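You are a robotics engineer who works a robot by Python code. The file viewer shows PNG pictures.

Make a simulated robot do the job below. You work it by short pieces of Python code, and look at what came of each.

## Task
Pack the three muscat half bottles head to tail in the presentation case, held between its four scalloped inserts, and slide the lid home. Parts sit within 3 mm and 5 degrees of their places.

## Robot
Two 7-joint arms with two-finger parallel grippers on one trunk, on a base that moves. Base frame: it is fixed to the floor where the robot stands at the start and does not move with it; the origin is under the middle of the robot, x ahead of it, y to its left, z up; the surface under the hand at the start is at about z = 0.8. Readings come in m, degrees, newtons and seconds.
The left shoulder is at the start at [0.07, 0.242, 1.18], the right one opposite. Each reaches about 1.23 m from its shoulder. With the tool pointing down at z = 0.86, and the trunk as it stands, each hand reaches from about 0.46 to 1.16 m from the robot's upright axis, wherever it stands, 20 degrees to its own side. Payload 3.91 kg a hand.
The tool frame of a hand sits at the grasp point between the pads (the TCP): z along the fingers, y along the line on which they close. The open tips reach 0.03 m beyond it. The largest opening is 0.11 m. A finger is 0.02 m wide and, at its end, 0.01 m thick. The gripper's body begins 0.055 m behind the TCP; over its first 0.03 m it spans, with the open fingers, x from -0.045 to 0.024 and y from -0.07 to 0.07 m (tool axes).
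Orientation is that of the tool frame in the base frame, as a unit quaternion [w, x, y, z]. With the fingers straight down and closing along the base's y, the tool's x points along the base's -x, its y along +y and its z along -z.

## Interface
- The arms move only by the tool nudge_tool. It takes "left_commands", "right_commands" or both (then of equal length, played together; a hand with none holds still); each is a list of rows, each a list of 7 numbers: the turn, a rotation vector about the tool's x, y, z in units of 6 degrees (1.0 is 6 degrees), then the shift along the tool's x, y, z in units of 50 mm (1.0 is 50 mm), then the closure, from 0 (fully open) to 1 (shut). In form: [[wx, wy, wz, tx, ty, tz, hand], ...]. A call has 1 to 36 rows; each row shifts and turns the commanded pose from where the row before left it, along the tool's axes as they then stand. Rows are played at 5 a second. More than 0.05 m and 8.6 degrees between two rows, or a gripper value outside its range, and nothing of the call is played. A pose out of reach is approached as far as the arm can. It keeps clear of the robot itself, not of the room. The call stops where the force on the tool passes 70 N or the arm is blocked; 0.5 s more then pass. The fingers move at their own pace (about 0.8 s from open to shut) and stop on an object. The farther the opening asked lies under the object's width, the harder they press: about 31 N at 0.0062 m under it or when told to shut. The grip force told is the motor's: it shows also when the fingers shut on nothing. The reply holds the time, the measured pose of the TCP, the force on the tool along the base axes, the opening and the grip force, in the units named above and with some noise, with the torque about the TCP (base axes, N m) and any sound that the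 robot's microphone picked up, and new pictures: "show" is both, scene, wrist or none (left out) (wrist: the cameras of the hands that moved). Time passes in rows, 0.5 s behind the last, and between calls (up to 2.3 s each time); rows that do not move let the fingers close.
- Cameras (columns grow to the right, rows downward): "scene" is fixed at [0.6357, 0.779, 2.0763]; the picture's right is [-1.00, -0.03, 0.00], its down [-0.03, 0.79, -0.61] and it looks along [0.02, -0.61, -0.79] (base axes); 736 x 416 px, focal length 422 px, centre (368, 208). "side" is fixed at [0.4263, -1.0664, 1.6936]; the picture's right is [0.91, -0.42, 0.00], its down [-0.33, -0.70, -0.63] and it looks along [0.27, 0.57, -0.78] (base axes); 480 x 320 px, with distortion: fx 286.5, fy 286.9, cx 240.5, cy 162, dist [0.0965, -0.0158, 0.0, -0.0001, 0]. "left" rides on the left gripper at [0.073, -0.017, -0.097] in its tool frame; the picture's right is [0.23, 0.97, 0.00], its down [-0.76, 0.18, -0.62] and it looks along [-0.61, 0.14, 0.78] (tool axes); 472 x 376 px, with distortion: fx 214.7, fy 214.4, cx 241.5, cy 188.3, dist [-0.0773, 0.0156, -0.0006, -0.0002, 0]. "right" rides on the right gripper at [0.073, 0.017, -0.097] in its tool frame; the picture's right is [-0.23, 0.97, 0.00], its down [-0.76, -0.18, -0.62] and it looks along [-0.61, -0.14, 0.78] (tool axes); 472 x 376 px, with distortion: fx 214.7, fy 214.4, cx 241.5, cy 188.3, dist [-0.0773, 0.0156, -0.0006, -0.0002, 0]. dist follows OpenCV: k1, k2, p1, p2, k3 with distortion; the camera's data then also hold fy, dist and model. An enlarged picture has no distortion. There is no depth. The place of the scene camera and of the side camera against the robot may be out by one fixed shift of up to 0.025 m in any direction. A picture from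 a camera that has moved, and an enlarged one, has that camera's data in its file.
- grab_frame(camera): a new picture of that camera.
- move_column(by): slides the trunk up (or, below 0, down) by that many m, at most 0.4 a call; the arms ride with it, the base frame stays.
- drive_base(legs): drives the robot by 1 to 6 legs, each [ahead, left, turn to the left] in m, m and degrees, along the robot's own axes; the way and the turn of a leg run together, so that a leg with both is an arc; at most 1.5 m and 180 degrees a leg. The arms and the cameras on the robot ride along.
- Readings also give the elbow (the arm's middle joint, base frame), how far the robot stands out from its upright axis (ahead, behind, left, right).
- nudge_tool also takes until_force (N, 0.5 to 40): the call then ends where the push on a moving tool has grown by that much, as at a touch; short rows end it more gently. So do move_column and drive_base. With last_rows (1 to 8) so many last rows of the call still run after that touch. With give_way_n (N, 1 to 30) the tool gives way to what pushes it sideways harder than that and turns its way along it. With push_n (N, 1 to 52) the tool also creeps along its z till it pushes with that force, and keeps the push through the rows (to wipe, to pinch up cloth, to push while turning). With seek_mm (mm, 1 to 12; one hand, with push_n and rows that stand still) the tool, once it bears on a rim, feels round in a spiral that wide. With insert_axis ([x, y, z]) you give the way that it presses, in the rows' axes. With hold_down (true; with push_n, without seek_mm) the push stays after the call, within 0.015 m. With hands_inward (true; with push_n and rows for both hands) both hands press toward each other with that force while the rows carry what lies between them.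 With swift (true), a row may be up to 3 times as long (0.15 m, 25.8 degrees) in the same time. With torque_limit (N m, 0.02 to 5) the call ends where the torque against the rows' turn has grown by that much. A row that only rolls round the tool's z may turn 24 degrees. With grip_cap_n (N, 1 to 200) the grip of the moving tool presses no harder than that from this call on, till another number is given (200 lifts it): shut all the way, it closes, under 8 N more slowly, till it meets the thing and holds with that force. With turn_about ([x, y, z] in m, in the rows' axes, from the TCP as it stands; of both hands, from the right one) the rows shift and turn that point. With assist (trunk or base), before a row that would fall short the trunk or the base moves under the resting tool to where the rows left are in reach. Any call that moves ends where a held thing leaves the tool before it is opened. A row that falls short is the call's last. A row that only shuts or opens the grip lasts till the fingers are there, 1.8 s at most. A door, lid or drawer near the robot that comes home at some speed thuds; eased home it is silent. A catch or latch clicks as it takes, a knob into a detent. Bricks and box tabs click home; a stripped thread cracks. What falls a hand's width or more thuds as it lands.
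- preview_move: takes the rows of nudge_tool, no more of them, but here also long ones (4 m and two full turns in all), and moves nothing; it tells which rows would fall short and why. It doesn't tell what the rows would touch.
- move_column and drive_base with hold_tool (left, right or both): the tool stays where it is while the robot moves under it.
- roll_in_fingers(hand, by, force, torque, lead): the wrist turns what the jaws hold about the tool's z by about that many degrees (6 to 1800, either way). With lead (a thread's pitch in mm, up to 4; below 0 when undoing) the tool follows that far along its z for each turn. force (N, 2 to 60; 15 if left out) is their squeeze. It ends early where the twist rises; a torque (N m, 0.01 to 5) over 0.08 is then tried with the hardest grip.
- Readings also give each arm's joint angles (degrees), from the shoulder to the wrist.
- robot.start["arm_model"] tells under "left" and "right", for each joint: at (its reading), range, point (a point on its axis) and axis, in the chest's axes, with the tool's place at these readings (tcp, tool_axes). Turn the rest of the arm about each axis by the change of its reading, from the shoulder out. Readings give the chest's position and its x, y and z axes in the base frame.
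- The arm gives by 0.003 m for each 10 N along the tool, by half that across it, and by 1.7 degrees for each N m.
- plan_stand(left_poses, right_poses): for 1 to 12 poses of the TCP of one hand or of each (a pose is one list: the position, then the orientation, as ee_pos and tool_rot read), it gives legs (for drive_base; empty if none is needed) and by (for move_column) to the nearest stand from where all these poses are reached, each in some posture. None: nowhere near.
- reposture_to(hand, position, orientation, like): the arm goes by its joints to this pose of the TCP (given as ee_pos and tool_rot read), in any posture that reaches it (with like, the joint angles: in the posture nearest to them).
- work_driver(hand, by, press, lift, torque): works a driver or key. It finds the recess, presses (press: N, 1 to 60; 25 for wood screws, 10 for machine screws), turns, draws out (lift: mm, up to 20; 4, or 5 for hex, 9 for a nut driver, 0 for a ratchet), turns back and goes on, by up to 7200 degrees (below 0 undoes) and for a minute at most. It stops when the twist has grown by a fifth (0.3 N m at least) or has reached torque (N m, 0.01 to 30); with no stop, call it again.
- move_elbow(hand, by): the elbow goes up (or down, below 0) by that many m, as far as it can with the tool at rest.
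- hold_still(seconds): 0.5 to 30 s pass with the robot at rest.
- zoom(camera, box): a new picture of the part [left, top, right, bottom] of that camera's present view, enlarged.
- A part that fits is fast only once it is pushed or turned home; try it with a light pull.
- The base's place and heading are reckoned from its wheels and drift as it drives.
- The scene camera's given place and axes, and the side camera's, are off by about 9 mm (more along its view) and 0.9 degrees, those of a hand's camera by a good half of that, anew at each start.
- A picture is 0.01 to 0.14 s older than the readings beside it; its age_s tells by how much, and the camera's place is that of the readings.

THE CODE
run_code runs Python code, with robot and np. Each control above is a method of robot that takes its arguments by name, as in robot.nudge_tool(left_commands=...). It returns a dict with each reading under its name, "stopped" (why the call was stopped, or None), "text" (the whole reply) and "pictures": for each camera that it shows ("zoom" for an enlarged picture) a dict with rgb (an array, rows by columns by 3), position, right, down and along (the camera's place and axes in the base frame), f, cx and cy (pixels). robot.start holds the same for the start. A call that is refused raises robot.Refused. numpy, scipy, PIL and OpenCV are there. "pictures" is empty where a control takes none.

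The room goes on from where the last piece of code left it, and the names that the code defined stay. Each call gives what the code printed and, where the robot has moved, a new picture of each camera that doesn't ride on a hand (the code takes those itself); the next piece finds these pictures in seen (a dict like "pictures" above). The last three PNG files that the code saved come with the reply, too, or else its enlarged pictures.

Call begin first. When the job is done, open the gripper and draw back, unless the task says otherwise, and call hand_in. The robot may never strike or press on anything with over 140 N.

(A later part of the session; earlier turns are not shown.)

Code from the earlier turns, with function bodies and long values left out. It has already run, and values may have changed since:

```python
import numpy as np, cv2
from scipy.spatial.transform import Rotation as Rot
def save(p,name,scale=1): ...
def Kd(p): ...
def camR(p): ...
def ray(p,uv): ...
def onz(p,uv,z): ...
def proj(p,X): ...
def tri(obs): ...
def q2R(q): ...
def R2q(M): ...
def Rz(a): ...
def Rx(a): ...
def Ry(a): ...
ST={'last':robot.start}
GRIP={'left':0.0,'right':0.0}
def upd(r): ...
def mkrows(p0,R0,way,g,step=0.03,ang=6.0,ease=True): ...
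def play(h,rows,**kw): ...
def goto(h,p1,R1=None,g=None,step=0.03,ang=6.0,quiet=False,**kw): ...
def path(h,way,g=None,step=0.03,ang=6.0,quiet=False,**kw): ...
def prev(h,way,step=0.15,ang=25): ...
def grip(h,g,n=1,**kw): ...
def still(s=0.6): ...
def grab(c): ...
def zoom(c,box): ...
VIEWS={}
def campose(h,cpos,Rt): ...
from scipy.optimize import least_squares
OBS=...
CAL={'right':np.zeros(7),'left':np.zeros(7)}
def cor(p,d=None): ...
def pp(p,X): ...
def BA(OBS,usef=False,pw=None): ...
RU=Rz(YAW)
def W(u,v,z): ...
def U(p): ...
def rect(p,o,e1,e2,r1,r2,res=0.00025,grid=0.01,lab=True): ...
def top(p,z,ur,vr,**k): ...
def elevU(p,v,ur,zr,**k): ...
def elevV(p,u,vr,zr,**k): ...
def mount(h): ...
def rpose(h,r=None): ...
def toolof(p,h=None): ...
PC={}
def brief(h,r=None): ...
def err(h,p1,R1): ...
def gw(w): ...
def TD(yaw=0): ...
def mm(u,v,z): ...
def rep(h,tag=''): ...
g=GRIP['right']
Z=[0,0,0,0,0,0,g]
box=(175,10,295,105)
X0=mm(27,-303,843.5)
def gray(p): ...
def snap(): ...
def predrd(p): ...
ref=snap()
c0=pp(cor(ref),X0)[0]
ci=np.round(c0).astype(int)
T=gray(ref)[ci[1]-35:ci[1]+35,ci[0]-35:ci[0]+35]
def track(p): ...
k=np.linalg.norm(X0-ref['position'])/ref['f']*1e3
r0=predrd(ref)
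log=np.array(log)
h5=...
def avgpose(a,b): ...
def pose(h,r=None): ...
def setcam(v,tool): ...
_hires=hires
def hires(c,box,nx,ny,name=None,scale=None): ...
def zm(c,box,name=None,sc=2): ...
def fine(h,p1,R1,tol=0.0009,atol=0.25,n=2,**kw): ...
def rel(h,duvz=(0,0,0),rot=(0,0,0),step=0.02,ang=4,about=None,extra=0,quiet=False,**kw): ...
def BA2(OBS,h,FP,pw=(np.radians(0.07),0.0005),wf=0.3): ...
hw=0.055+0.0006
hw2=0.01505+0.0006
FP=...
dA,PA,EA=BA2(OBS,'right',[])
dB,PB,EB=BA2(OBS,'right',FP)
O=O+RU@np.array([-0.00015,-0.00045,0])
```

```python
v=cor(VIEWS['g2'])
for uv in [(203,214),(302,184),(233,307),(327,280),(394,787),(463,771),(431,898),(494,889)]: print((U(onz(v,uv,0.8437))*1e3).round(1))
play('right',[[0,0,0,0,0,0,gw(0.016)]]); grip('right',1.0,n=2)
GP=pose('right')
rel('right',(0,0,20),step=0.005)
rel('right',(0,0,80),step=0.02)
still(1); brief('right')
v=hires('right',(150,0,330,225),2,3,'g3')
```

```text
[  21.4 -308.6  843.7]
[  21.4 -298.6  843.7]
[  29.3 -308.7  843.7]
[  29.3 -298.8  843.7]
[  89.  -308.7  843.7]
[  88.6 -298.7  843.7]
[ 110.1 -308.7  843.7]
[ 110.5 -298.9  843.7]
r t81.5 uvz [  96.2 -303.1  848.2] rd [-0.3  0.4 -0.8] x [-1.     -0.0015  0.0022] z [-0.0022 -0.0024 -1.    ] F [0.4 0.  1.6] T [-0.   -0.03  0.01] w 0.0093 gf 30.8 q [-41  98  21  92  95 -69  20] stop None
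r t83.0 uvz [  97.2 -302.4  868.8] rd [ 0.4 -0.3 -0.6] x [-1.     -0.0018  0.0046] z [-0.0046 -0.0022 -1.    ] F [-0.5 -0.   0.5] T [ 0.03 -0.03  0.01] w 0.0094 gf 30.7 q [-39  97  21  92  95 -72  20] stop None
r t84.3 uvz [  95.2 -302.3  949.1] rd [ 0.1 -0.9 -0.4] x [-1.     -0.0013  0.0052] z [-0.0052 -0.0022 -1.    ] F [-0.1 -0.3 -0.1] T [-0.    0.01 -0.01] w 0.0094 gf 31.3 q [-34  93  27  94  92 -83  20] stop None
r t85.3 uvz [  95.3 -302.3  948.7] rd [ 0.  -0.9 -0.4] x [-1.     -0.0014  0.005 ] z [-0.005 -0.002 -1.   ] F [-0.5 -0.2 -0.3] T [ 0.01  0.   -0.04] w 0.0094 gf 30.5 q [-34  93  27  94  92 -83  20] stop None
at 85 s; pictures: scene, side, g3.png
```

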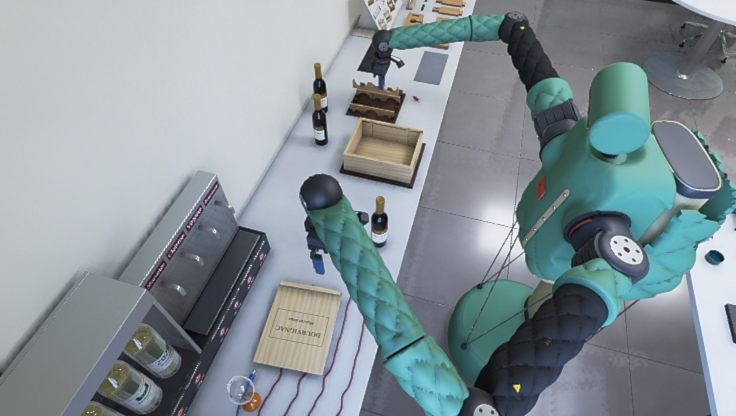

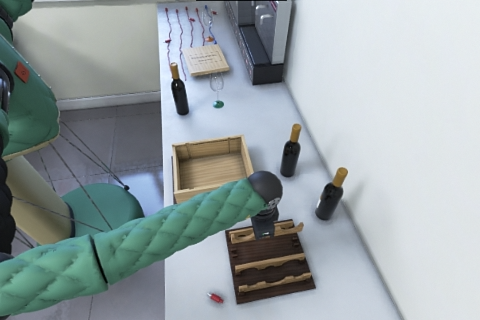

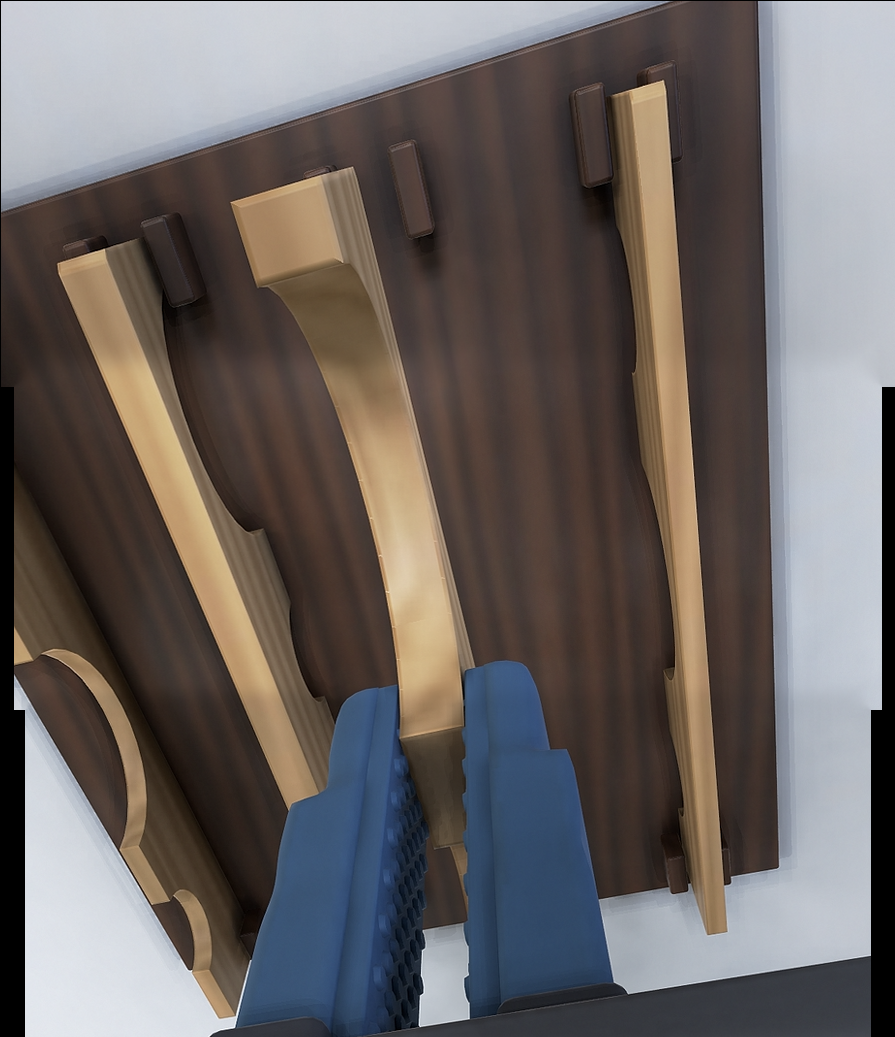

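```python
def intool(v):
    q=dict(v); setcam(q,(np.zeros(3),np.eye(3))); return cor(q)
def fitins(v,pts,uvs,free=(0,1,2,4,5)):
    q=intool(v); pts=np.array(pts,float)/1e3
    def mk(x):
        a=np.zeros(6); a[list(free)]=x; return a
    def res(x):
        a=mk(x); return (pp(q,pts@Rot.from_rotvec(a[3:]).as_matrix().T+a[:3])-np.array(uvs)).ravel()
    s=least_squares(res,np.zeros(len(free)),x_scale=1e-3); a=mk(s.x)
    print('t mm',(a[:3]*1e3).round(2),'rot',np.degrees(a[3:]).round(2),'res',s.fun.round(1)); return a
P3d=[(75,-5,0),(75,5,0),(67.2,-5,0),(67.2,5,0),(7.5,-5,0),(7.5,5,0)]
fitins(VIEWS['g2'],P3d,[(203,214),(302,184),(233,307),(327,280),(394,787),(463,771)])
fitins(VIEWS['g3'],P3d,[(232,203),(321,176),(258,288),(343,262),(401,738),(464,727)])
p=zoom('side',(225,190,315,250)); save(p,'a.png',2)
p=zoom('scene',(335,60,425,110)); save(p,'b.png',1.5)
```

```text
t mm [ 0.05 -0.4   4.41] rot [0.   0.09 0.11] res [-0.6  0.5 -0.3  0.5  0.2 -0.6  0.8 -0.5 -0.2 -1.1  0.2  1.1]
t mm [ 0.21 -0.04 16.6 ] rot [ 0.   -0.44  0.14] res [-0.4  0.3  0.   0.4 -0.1 -1.1  0.5  0.4 -0.9  1.1  0.8 -1.2]
at 85 s; pictures: a.png, b.png
```

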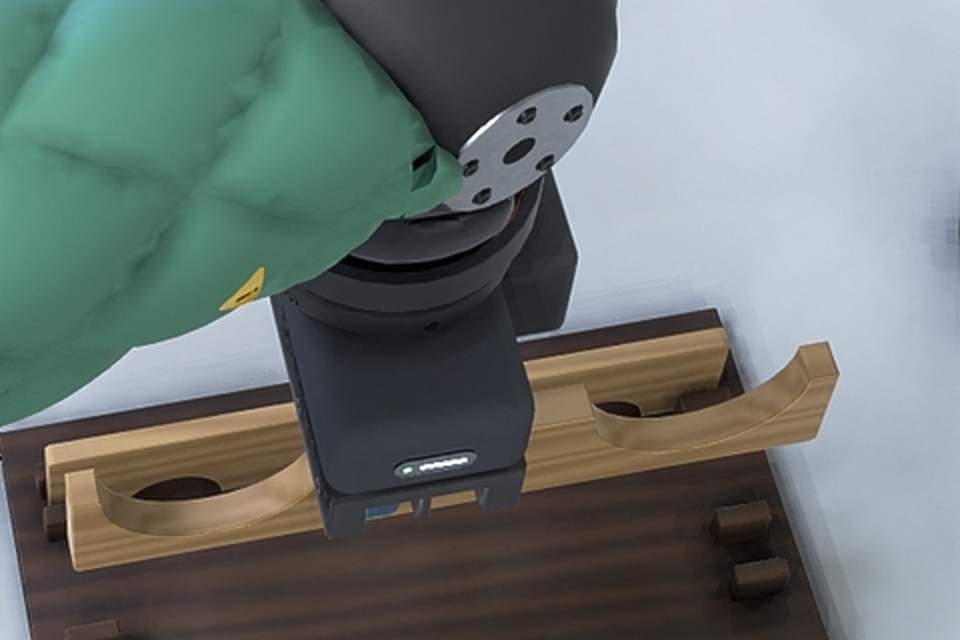

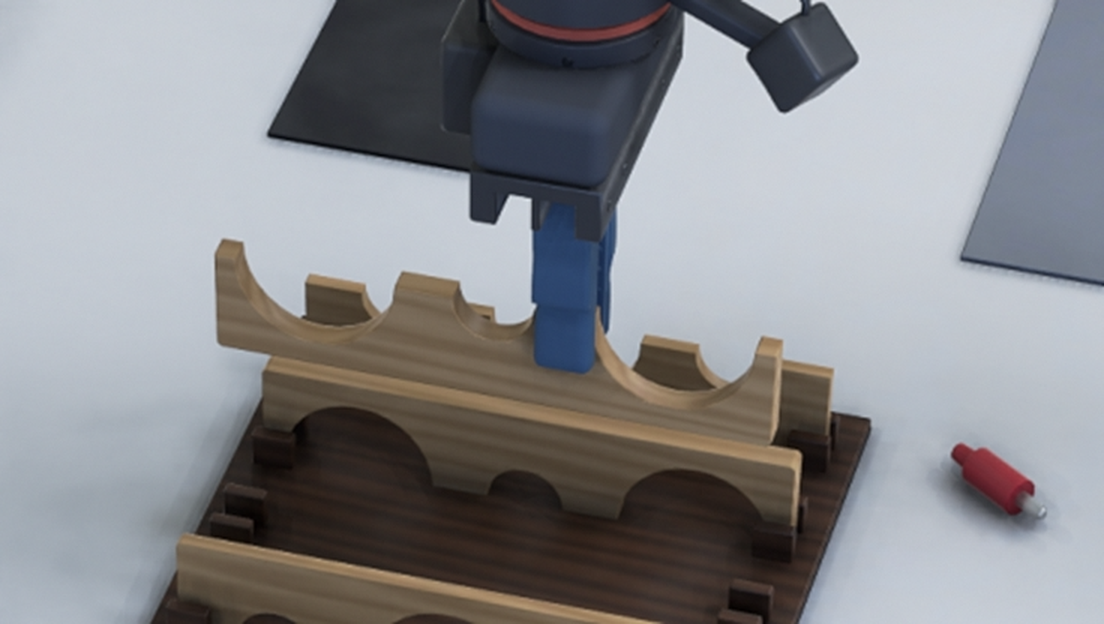

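```python
a=zm('right',(175,10,295,105)); still(2); brief('right'); b=zm('right',(175,10,295,105))
rel('right',(0,0,20),step=0.01); c=zm('right',(175,10,295,105))
save(np.hstack([a['rgb'],b['rgb'],c['rgb']]),'a.png')
print(ST['last']['text'])
```

```text
r t87.3 uvz [  95.2 -302.3  948.7] rd [ 0.1 -0.9 -0.4] x [-1.     -0.0014  0.005 ] z [-0.005 -0.002 -1.   ] F [-0.   0.1 -0.3] T [ 0.02 -0.03 -0.01] w 0.0094 gf 30.8 q [-34  93  27  94  92 -83  20] stop None
r t88.2 uvz [  96.8 -303.2  969.2] rd [ 0.5 -1.  -0.8] x [-1.     -0.0028  0.0056] z [-0.0056 -0.0028 -1.    ] F [-0.2 -0.4 -0.7] T [-0.01  0.04  0.03] w 0.0094 gf 30.9 q [-32  93  28  94  92 -85  20] stop None
clock: 88.2
left_ee_pos: [0.7496, 0.2225, 1.199]
left_tool_rot: [0.0, 0.122, 0.992, 0.0]
left_wrist_force: [-0.5, -0.7, 0.6]
left_wrist_torque: [0.02, -0.01, 0.03]
left_gripper_width: 0.11
left_gripper_force: 0.1
left_joint angles: [101.0, 47.5, -81.2, 103.6, -78.7, 104.2, -136.0]
left_elbow: [0.4495, 0.6154, 1.2619]
right_ee_pos: [0.6299, -0.7759, 0.9684]
right_tool_rot: [-0.003, 0.125, 0.992, -0.001]
right_wrist_force: [-0.3, -0.3, -0.7]
right_wrist_torque: [0.0, 0.04, 0.03]
right_gripper_width: 0.0094
right_gripper_force: 30.9
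right_joint angles: [-32.2, 93.1, 27.7, 93.9, 92.2, -85.2, 19.7]
right_elbow: [0.1226, -0.7815, 1.2043]
right joints allow a turn about the tool's z of: [150.0, -190.0]
trunk travel left (down, up): [-0.624, 0.316]
robot x, y, heading: [-0.0022, -0.0015, -0.1]
stands out: [0.811, 0.27, 0.701, 0.865]
chest position: [0.0088, -0.0034, 1.182]
chest axes: [[1.0, 0.0001, -0.0077], [-0.0001, 1.0, 0.0027], [0.0077, -0.0027, 1.0]]
at 88 s; pictures: scene, side, a.png
```

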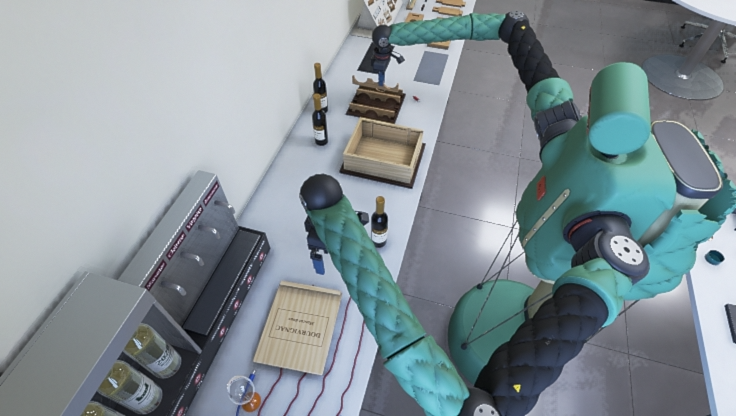

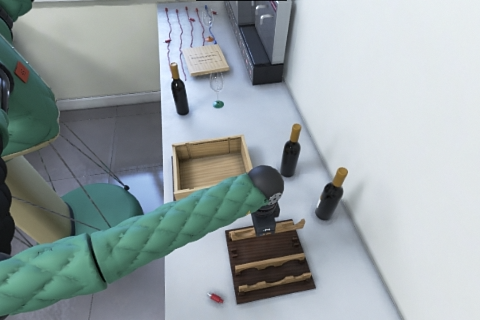

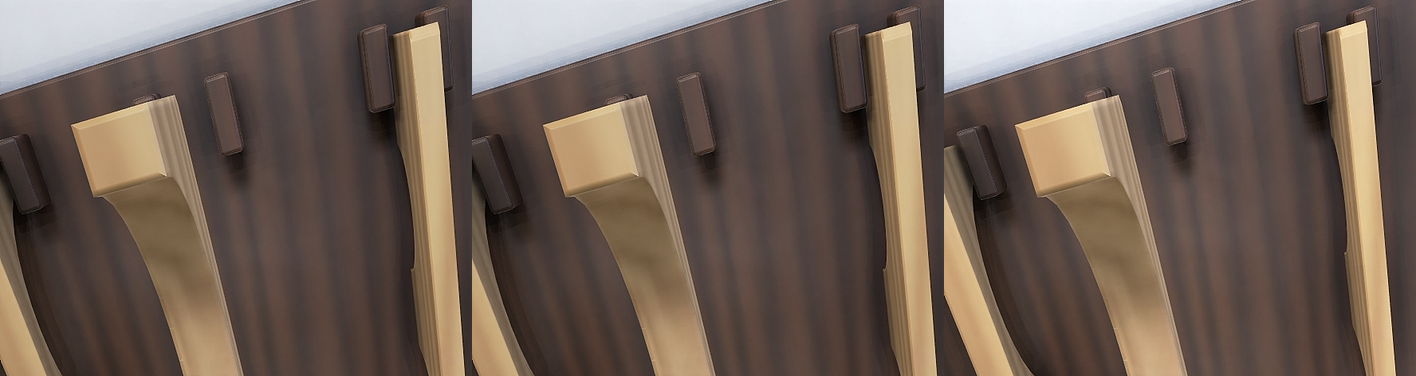

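```python
way=[(mm(60,-280,1000),TD(0)),(mm(-78.3,-28.1,990),TD(90))]
prev('right',way); path('right',way,step=0.025,ang=5)
fine('right',mm(-78.3,-28.1,962),TD(90))
v=hires('right',(150,0,330,225),2,3,'g4')
p=zoom('side',(165,125,225,175)); save(p,'a.png',2)
p=zoom('scene',(370,110,430,190)); save(p,'b.png',1.5)
```

```text
5 rows: every row is in reach
r t93.6 uvz [-78.7 -27.2 987.5] rd [-0.7 -0.  -0.5] x [-0.0015 -1.     -0.0029] z [ 0.0068  0.0028 -1.    ] F [-1.1 -0.3 -1. ] T [-0.01  0.01 -0.01] w 0.0094 gf 30.9 q [-31  95  29 131  91 -85 -32] stop None
  fine: err 0.46 mm 0.19 deg
r t95.1 uvz [-78.1 -28.5 961.9] rd [ 0.  -0.6 -0.1] x [-0.0006 -1.     -0.0011] z [-0.0032  0.0011 -1.    ] F [ 0.1  0.3 -0.5] T [ 0.01 -0.02  0.01] w 0.0094 gf 30.6 q [-32  96  27 131  90 -82 -32] stop None
at 95 s; pictures: scene, side, g4.png, a.png, b.png
```

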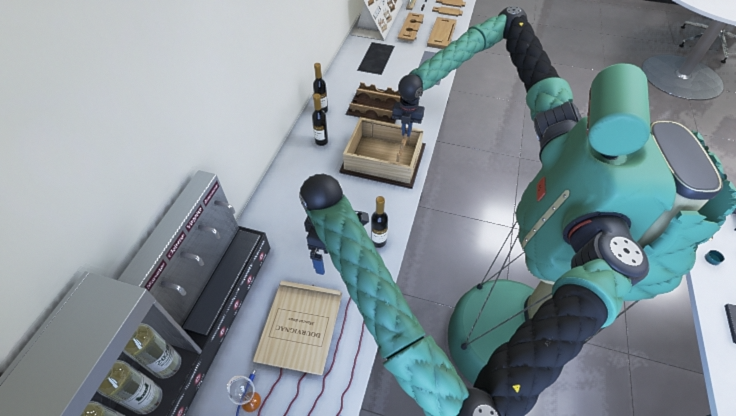

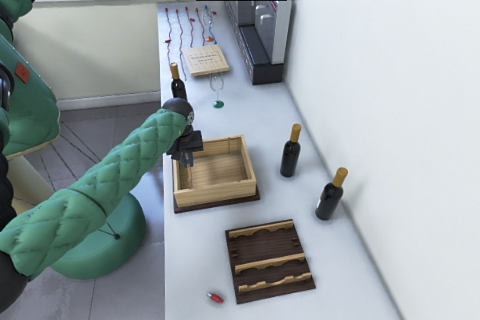

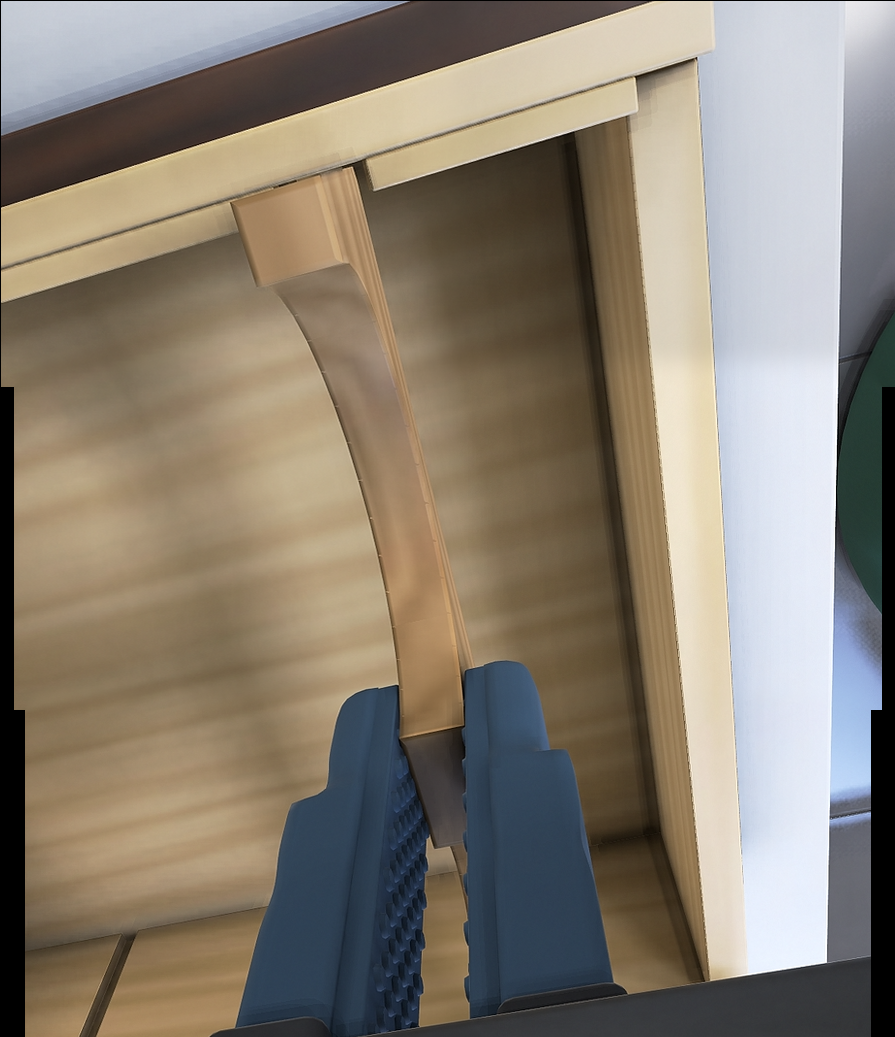

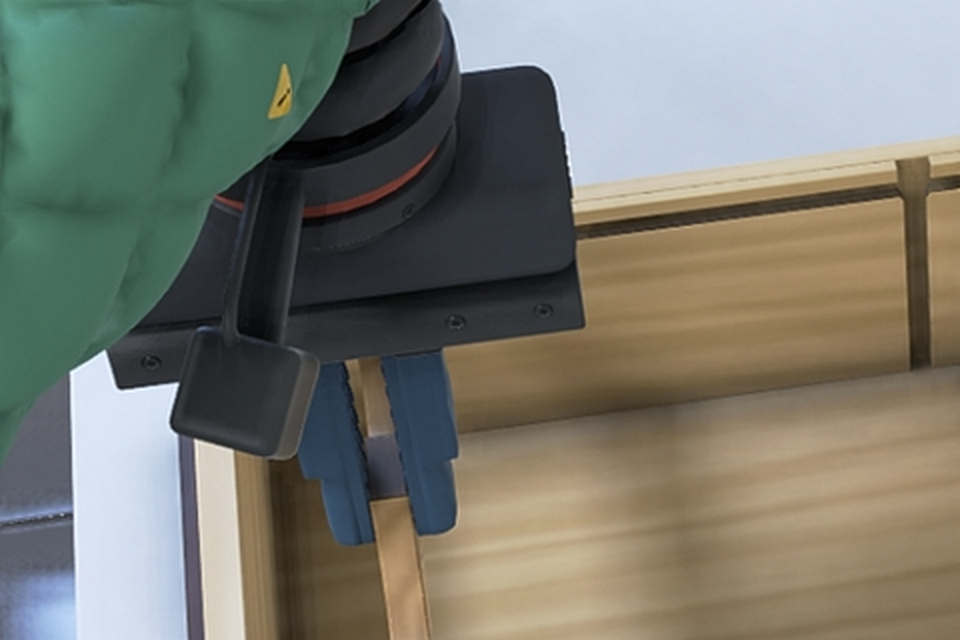

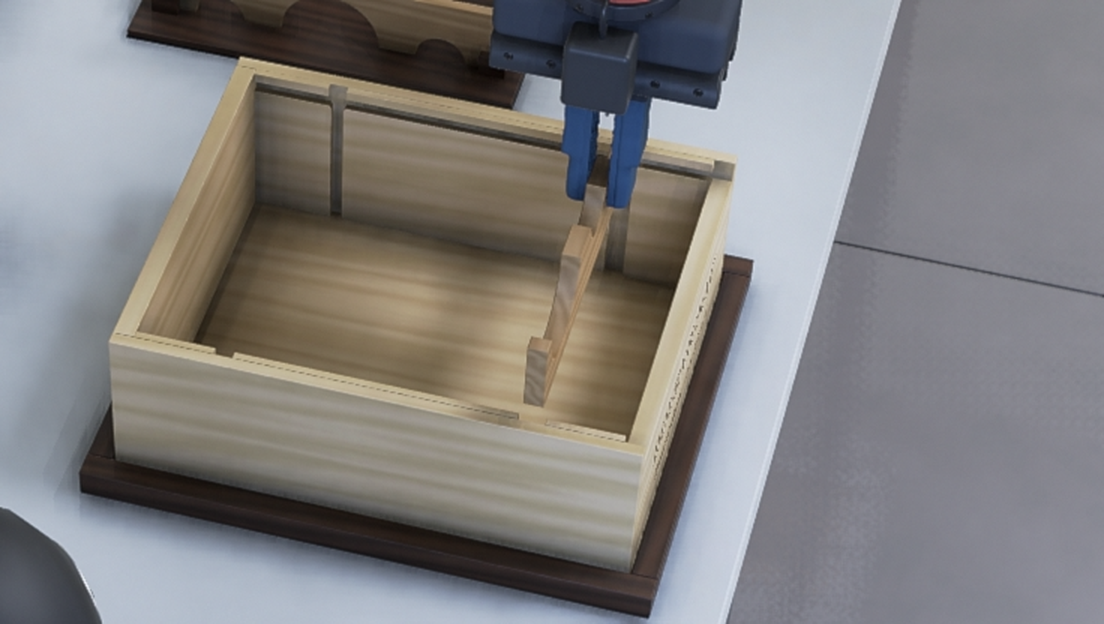

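```python
ZR=897.3
def locate(v,pts,lines=(),sp=0.0006,sa=np.radians(0.1),verbose=True):
    # pts: [((u,v,z) mm,(px,py))]; lines: [((u,v,z),(u,v,z),(px,py))]
    tp_,Rt=v['tool']
    def mk(x):
        q=dict(v); setcam(q,(tp_+x[:3],Rot.from_rotvec(x[3:]).as_matrix()@Rt)); return q
    def res(x):
        q=cor(mk(x)); out=[x[:3]/sp,x[3:]/sa]
        for X,uv in pts: out.append((pp(q,mm(*X))[0]-uv)/1.2)
        for A,B,uv in lines:
            a,b=pp(q,np.array([mm(*A),mm(*B)])); t=(b-a)/np.linalg.norm(b-a); out.append([(t[0]*(uv[1]-a[1])-t[1]*(uv[0]-a[0]))/1.0])
        return np.concatenate(out)
    s=least_squares(res,np.zeros(6),x_scale=1e-3,loss='soft_l1')
    if verbose: print('shift uvz',(RU.T@s.x[:3]*1e3).round(2),'rot',np.degrees(RU.T@s.x[3:]).round(2),'res',s.fun[6:].round(1))
    return mk(s.x)
def inspts(tool,a,L=206.5,Hh=39.5,x0=75):
    tp_,Rt=tool; Rr=Rot.from_rotvec(a[3:]).as_matrix()
    for nm,pt in (('+x top',(x0,0,0)),('+x bot',(x0,0,Hh)),('-x top',(x0-L,0,0)),('-x bot',(x0-L,0,Hh))):
        print('  ',nm,(U(tp_+Rt@(Rr@np.array(pt)/1e3+a[:3]))*1e3).round(2))
aI=fitins(VIEWS['g4'],P3d,[(232,203),(321,176),(258,288),(343,262),(401,738),(464,727)])
q=locate(VIEWS['g4'],[((-135,-104.2,ZR),(714,48)),((-124.6,-100.3,ZR),(637,109)),((-124.6,-104.2,ZR),(635,77)),((-85.4,-100.3,ZR),(374,190)),((-85.4,-104.2,ZR),(366,160))],
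  [((-100,-104.2,ZR),(0,-104.2,ZR),(0,268)),((-100,-100.3,ZR),(0,-100.3,ZR),(0,302)),((-100,-110.7,ZR),(0,-110.7,ZR),(0,207)),((-124.7,-100,885.5),(-124.7,0,885.5),(708,975)),((-124.7,-100,885.5),(-124.7,0,885.5),(630,130))])
inspts(q['tool'],aI)
save(top(q,ZR/1e3,(-0.14,-0.04),(-0.12,-0.085),res=0.0001,grid=0.005),'a.png')
```

```text
t mm [ 0.21 -0.04 16.6 ] rot [ 0.   -0.44  0.14] res [-0.4  0.3  0.   0.4 -0.1 -1.1  0.5  0.4 -0.9  1.1  0.8 -1.2]
shift uvz [-0.76 -0.01 -0.1 ] rot [0.01 0.02 0.06] res [-1.3  2.6  2.2  0.5  1.3 -2.3 -0.5 -0.6 -0.3 -2.6  0.4 -0.8  4.   0.5 -0.5]
   +x top [ -78.98 -103.67  944.55]
   +x bot [ -79.11 -103.31  905.05]
   -x top [-78.57 102.82 946.41]
   -x bot [-78.71 103.18 906.91]
at 95 s; pictures: a.png
```

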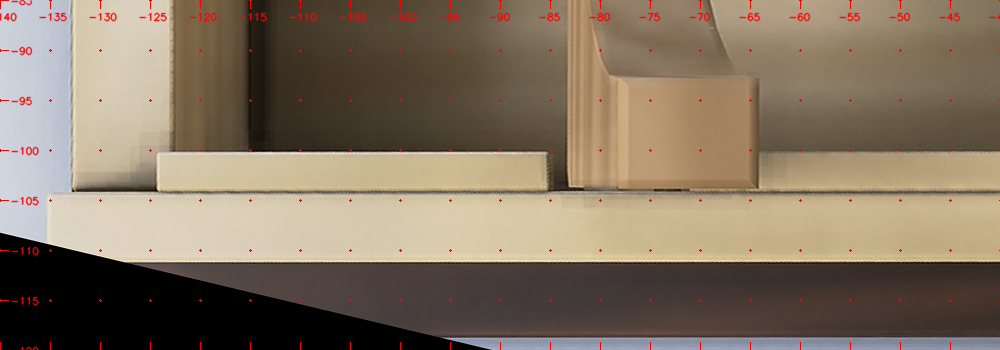

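```python
rel('right',(0.5,0,-6),step=0.002,until_force=3,extra=2)
a=zm('right',(175,10,295,105))
rel('right',(0,0,-7),step=0.001,until_force=3,extra=2)
b=zm('right',(175,10,295,105))
save(np.hstack([a['rgb'],b['rgb']]),'a.png',1.5)
p=zoom('scene',(380,140,420,170)); save(p,'b.png',1.2)
```

```text
r t96.7 uvz [-79.1 -27.2 956.9] rd [-0.1 -1.2 -0.4] x [ 0.0004 -1.     -0.0011] z [-0.0036  0.0011 -1.    ] F [-0.   0.2 -0.4] T [ 0.01  0.   -0.01] w 0.0094 gf 30.9 q [-33  96  26 131  89 -82 -32] stop None
r t98.9 uvz [-77.9 -28.4 950.5] rd [ 0.1 -0.8 -0.4] x [-0.0007 -1.     -0.0006] z [-0.0041  0.0006 -1.    ] F [ 0.5 -0.5 -0.3] T [0.01 0.   0.  ] w 0.0094 gf 31.4 q [-33  96  26 131  89 -81 -32] stop None
at 99 s; pictures: scene, side, a.png, b.png
```

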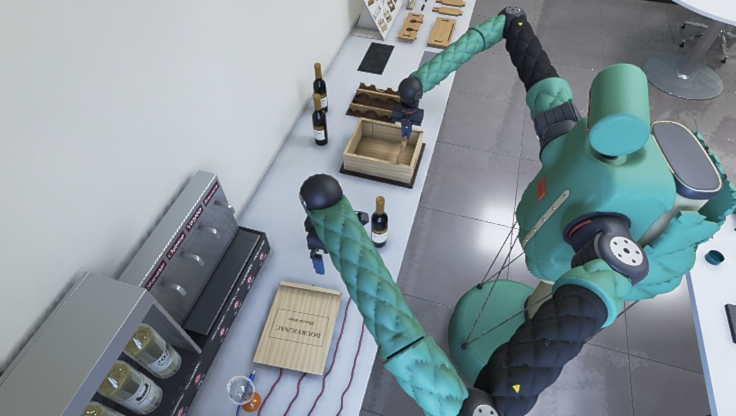

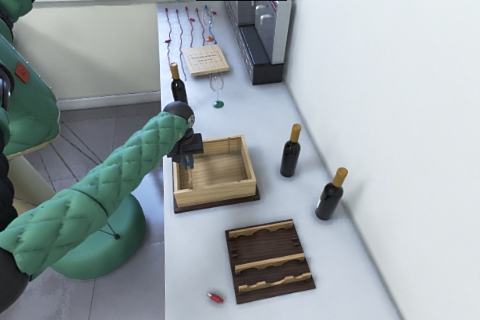

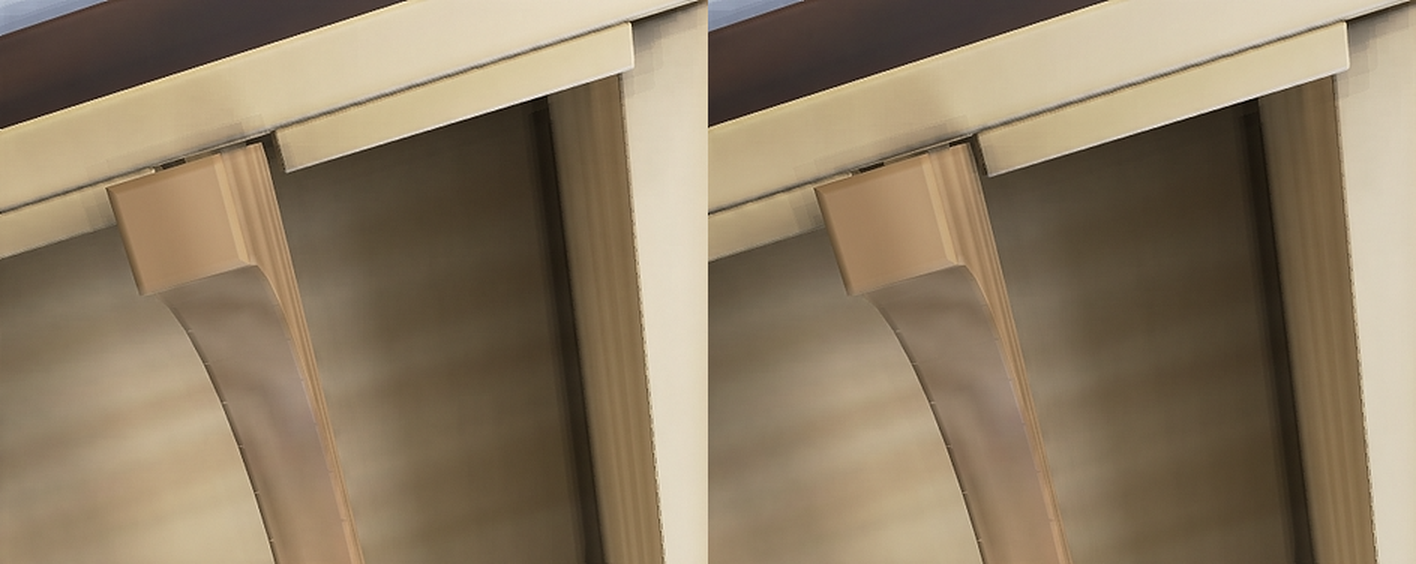

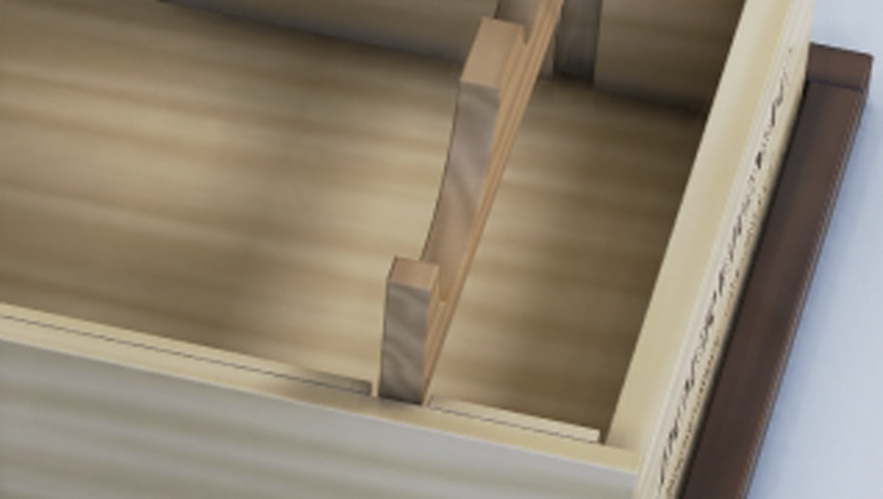

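```python
r=rel('right',(0.3,0,-18),step=0.0015,until_force=4,extra=2)
a=zm('right',(175,10,295,105))
if not r['stopped']:
    r=rel('right',(0,0,-30),step=0.003,until_force=4,extra=2)
b=zm('right',(175,10,295,105))
save(np.hstack([a['rgb'],b['rgb']]),'a.png',1.5)
```

```text
r t102.3 uvz [-78.6 -28.3 931.7] rd [ 0.2  0.1 -1.2] x [-0.0006 -1.     -0.0009] z [-0.0042  0.0009 -1.    ] F [ 0.4  0.6 -1.5] T [-0.05 -0.01  0.  ] w 0.0094 gf 31.5 q [-35  97  25 130  88 -78 -31] stop None
r t105.2 uvz [-78.1 -28.7 902.7] rd [-0.2 -0.2  0.3] x [ 0.0001 -1.     -0.0016] z [-0.0028  0.0016 -1.    ] F [-0.1  0.9 -0.4] T [0.02 0.   0.04] w 0.0094 gf 31.1 q [-37  98  23 130  86 -74 -31] stop None
at 105 s; pictures: scene, side, a.png
```

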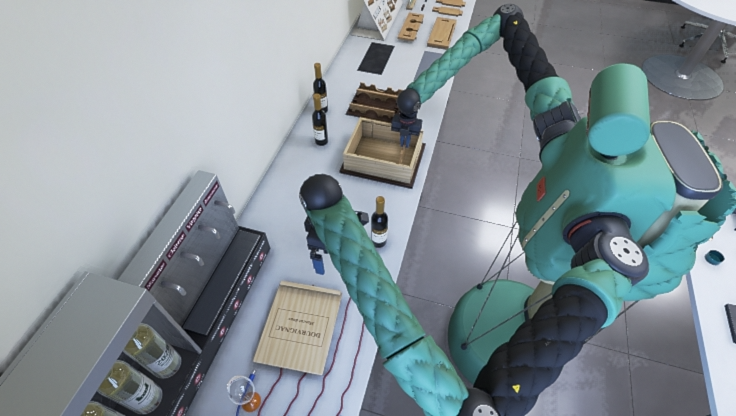

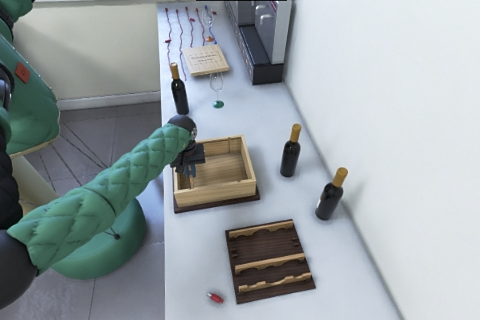

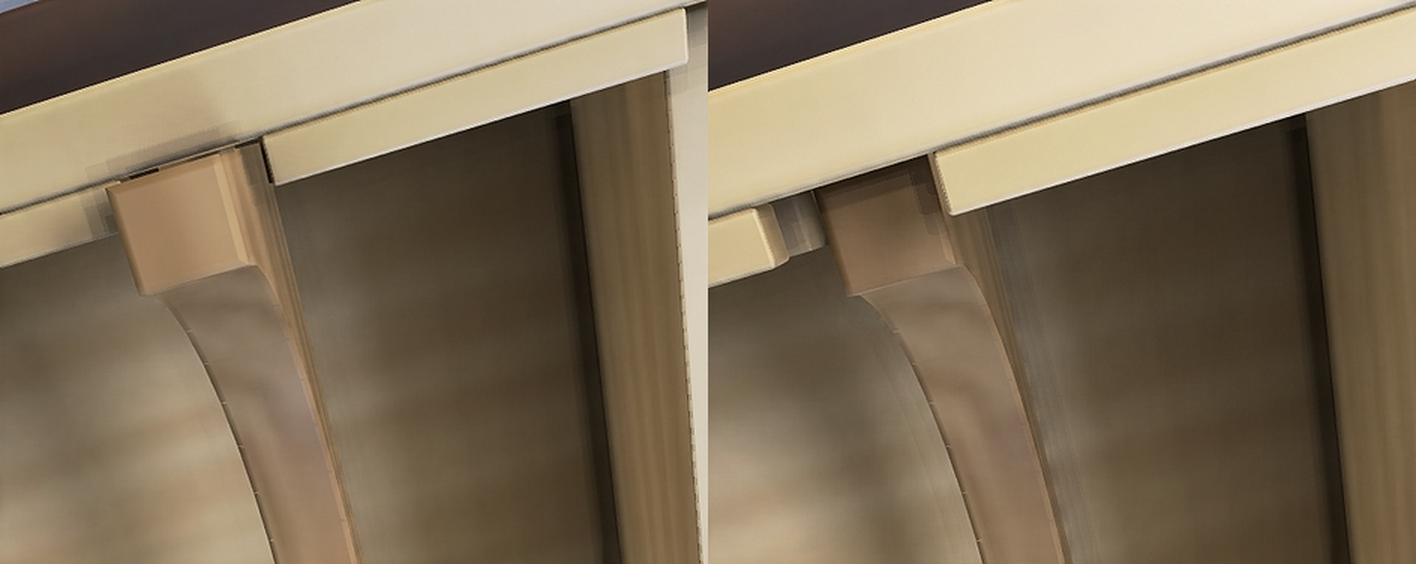

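```python
r=rel('right',(0,0,-33),step=0.003,until_force=4,extra=2)
if not r['stopped']:
    r=rel('right',(0,0,-13),step=0.001,until_force=4,extra=2)
still(1); brief('right')
v=hires('right',(150,0,330,225),2,3,'g5')
```

```text
r t108.2 uvz [-77.3 -27.5 867.3] rd [ 0.3 -0.9 -0.3] x [-0.0004 -1.     -0.001 ] z [-0.004  0.001 -1.   ] F [ 0.3 -0.3 -0.2] T [-0.01 -0.    0.01] w 0.0094 gf 31.0 q [-40 100  21 129  84 -70 -30] stop None
STOPPED: stopped in row 9 (right hand): the force on the tool changed by as much as was asked; the commanded pose now lies on the row's line, as far along as the tool got
r t110.6 uvz [-77.9 -28.  863.5] rd [ 0.3 -0.8 -0.5] x [ 0.0006 -1.      0.0047] z [-0.0037 -0.0047 -1.    ] F [ 0.2 -0.4 -0.7] T [-0.04 -0.02  0.03] w 0.0094 gf 31.4 q [-41 101  21 129  83 -69 -30] stop stopped in row 9 (right hand): the force on the tool changed by as much as was asked; the commanded pose now lies on the row's line, as far along as the tool got
r t111.6 uvz [-78.6 -28.9 863.3] rd [ 0.2 -0.4 -0.1] x [-0.0006 -1.      0.0016] z [ 0.0034 -0.0016 -1.    ] F [0.5 0.8 0.2] T [-0.05  0.02  0.01] w 0.0094 gf 30.6 q [-41 100  21 129  83 -69 -30] stop None
at 112 s; pictures: scene, side, g5.png
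```

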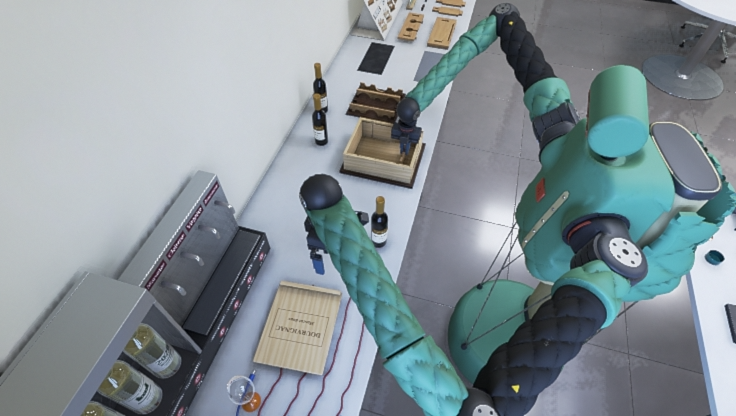

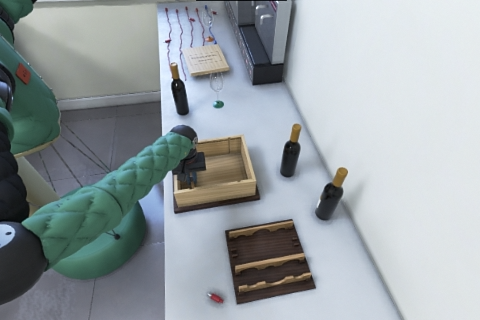

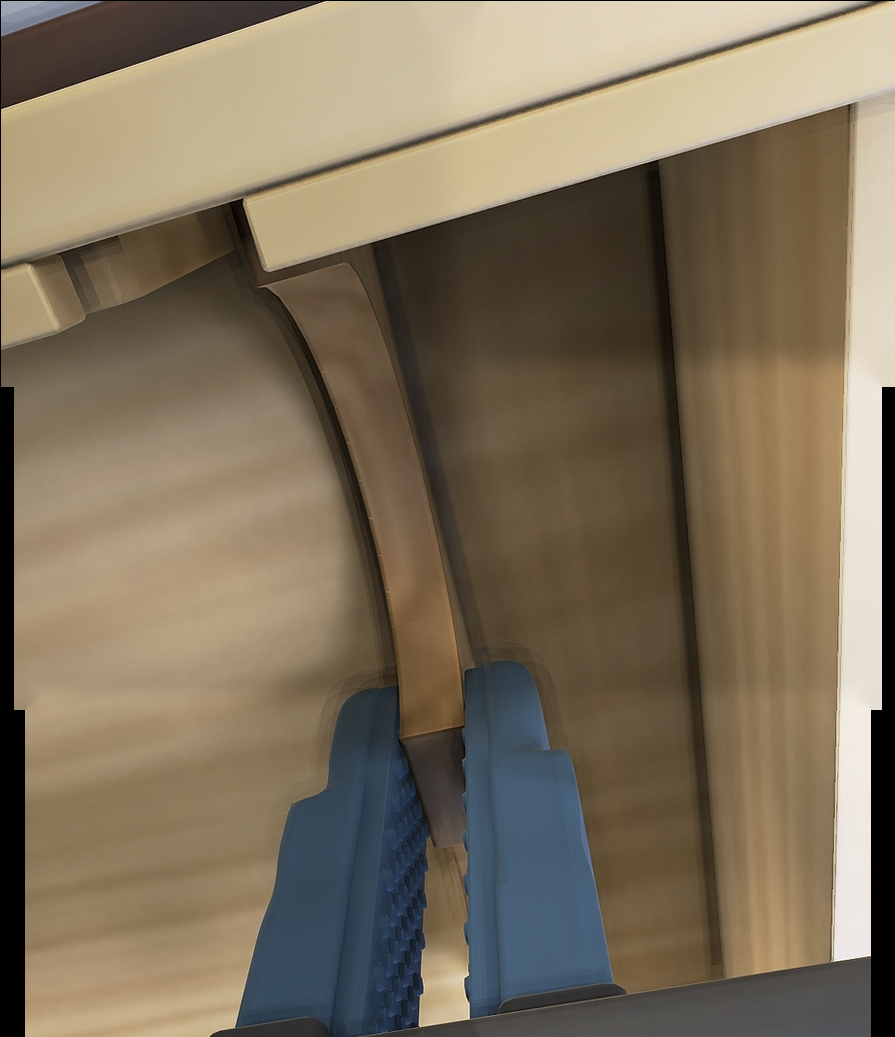

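```python
grip('right',gw(0.028),n=2)
rel('right',(0,0,30),step=0.01)
way=[(mm(-78,-28,990),TD(90)),(mm(60,-330,990),TD(0)),(mm(84,-411,930),TD(0))]
path('right',way,step=0.03,ang=6)
fine('right',mm(84,-411,885),TD(0))
goto('right',mm(84,-411,848),TD(0),step=0.008,until_force=5)
fine('right',mm(84,-411,848),TD(0),until_force=5)
v=hires('right',(150,0,330,225),2,3,'g2')
```

```text
r t112.3 uvz [-78.4 -28.4 863.4] rd [ 0.3 -0.4 -0.1] x [-0.0005 -1.      0.0012] z [ 0.0018 -0.0012 -1.    ] F [-0.7  1.   0.1] T [ 0.01 -0.01 -0.03] w 0.0282 gf 0.0 q [-41 101  21 129  83 -69 -30] stop None
r t113.5 uvz [-78.3 -27.5 892.5] rd [ 0.1 -0.  -0.8] x [-0.0012 -1.      0.0006] z [ 0.0014 -0.0006 -1.    ] F [-0.3  0.2 -0.2] T [-0.01  0.01  0.02] w 0.0282 gf 0.1 q [-37  99  21 130  85 -73 -30] stop None
r t119.8 uvz [  83.9 -412.3  931.8] rd [ 0.6 -0.8 -0.1] x [-1.      0.0036 -0.0027] z [ 0.0027 -0.0044 -1.    ] F [-0.4  0.2  0.4] T [ 0.03 -0.01 -0.03] w 0.0282 gf 0.0 q [-22  85  23  86  85 -89   8] stop None
  fine: err 0.87 mm 0.25 deg
r t122.2 uvz [  83.2 -410.6  884.9] rd [ 0.2 -0.9 -0.1] x [-1.     -0.0042 -0.0008] z [ 0.0008 -0.0007 -1.    ] F [-0.1 -0.3 -0.1] T [0.01 0.02 0.02] w 0.0282 gf 0.2 q [-24  86  17  85  87 -83   8] stop None
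r t124.9 uvz [  85.3 -412.6  848.3] rd [ 1.  -0.2 -0.7] x [-1.      0.0075  0.0063] z [-0.0063  0.0056 -1.    ] F [-0.3 -0.2 -0.7] T [0.03 0.02 0.03] w 0.0282 gf 0.0 q [-26  90  12  84  92 -76   8] stop None
  fine: err 0.34 mm 0.14 deg
r t126.9 uvz [  84.3 -410.8  848.1] rd [-0.2 -0.7 -0.4] x [-1.     -0.0005  0.0023] z [-0.0023  0.0006 -1.    ] F [ 0.1 -0.1  0.3] T [-0.02 -0.05 -0.01] w 0.0282 gf 0.1 q [-26  90  12  84  91 -76   8] stop None
at 127 s; pictures: scene, side, g2.png
```

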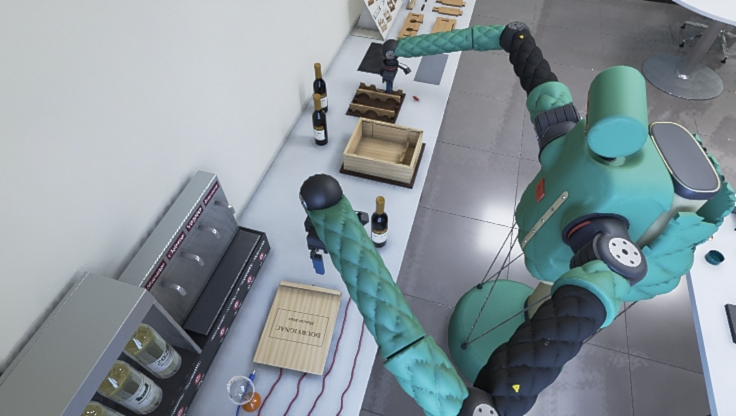

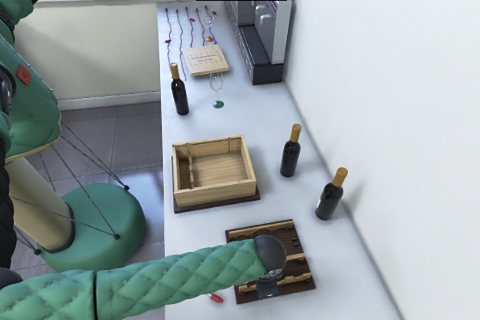

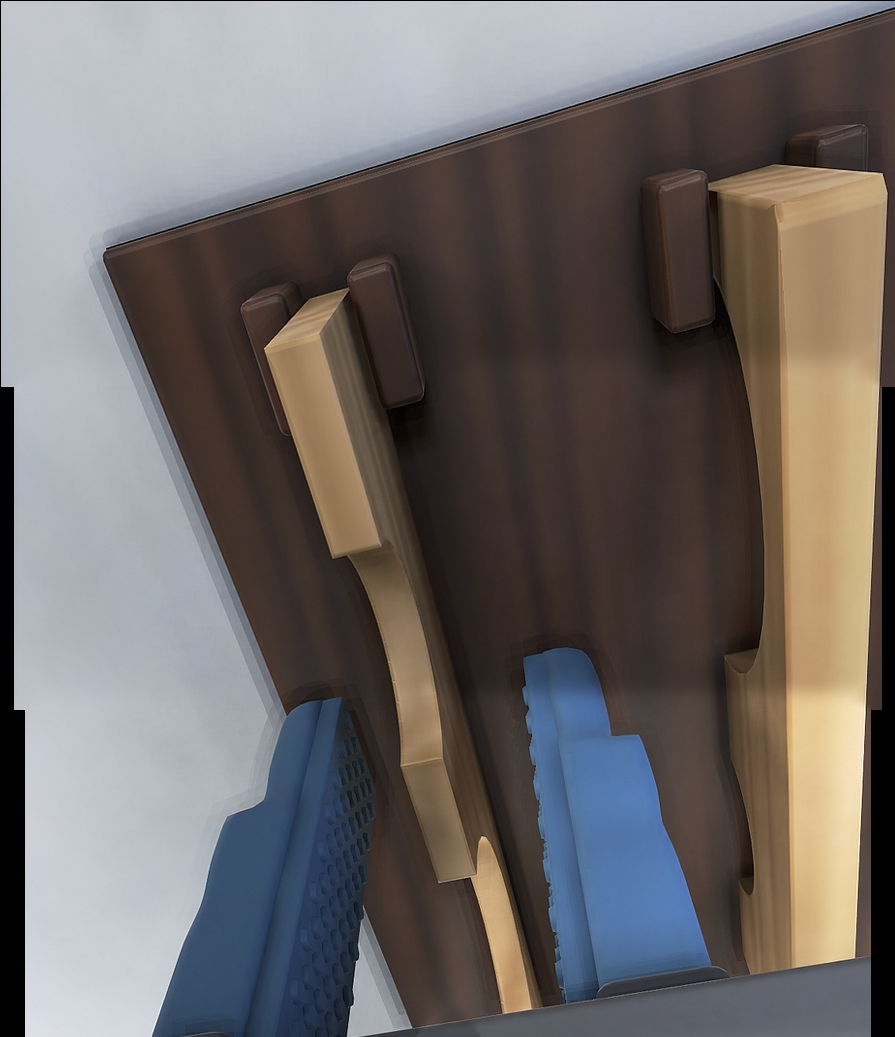

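```python
bx=(175,40,295,135)
ims=[zm('right',bx)['rgb']]
play('right',[[0,0,0,0,0,0,gw(0.012)]]); grip('right',1.0,n=3)
ims.append(zm('right',bx)['rgb'])
for dz in (3,4,6,10):
    rel('right',(0,0,dz),step=0.002,extra=2); ims.append(zm('right',bx)['rgb'])
save(np.vstack([np.hstack(ims[:3]),np.hstack(ims[3:])]),'a.png')
```

```text
r t128.4 uvz [  83.9 -411.3  848.4] rd [ 0.2 -0.4 -0.6] x [-1.      0.0019  0.0073] z [-0.0073  0.0015 -1.    ] F [1.  0.6 0.5] T [-0.01  0.01  0.03] w 0.0055 gf 31.2 q [-26  90  12  84  92 -76   8] stop None
r t129.3 uvz [  84.4 -410.4  851.2] rd [-0.2 -0.1 -1.4] x [-1.      0.0013  0.0056] z [-0.0056  0.0019 -1.    ] F [ 0.1 -0.3 -0.9] T [ 0.03 -0.02 -0.03] w 0.0055 gf 31.3 q [-26  90  12  84  91 -77   8] stop None
r t130.2 uvz [  83.8 -410.   856. ] rd [ 0.4 -1.2  0.2] x [-1.      0.0017  0.007 ] z [-0.007   0.0019 -1.    ] F [0.4 0.8 0.6] T [ 0.02  0.01 -0.02] w 0.0055 gf 30.8 q [-25  89  13  84  90 -78   8] stop None
r t131.5 uvz [  83.8 -411.   861.8] rd [-0.  -1.4 -0.5] x [-1.      0.0013  0.0069] z [-0.0069  0.0022 -1.    ] F [-0.6  0.   0.7] T [-0.03  0.    0.03] w 0.0055 gf 31.0 q [-24  88  14  84  89 -79   8] stop None
r t133.2 uvz [  83.4 -411.2  871. ] rd [ 0.  -0.1 -0.6] x [-1.      0.0014  0.007 ] z [-0.007   0.0002 -1.    ] F [-0.7 -0.3 -0.1] T [-0.02  0.   -0.06] w 0.0055 gf 30.6 q [-24  88  15  84  88 -81   8] stop None
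at 133 s; pictures: scene, side, a.png
```

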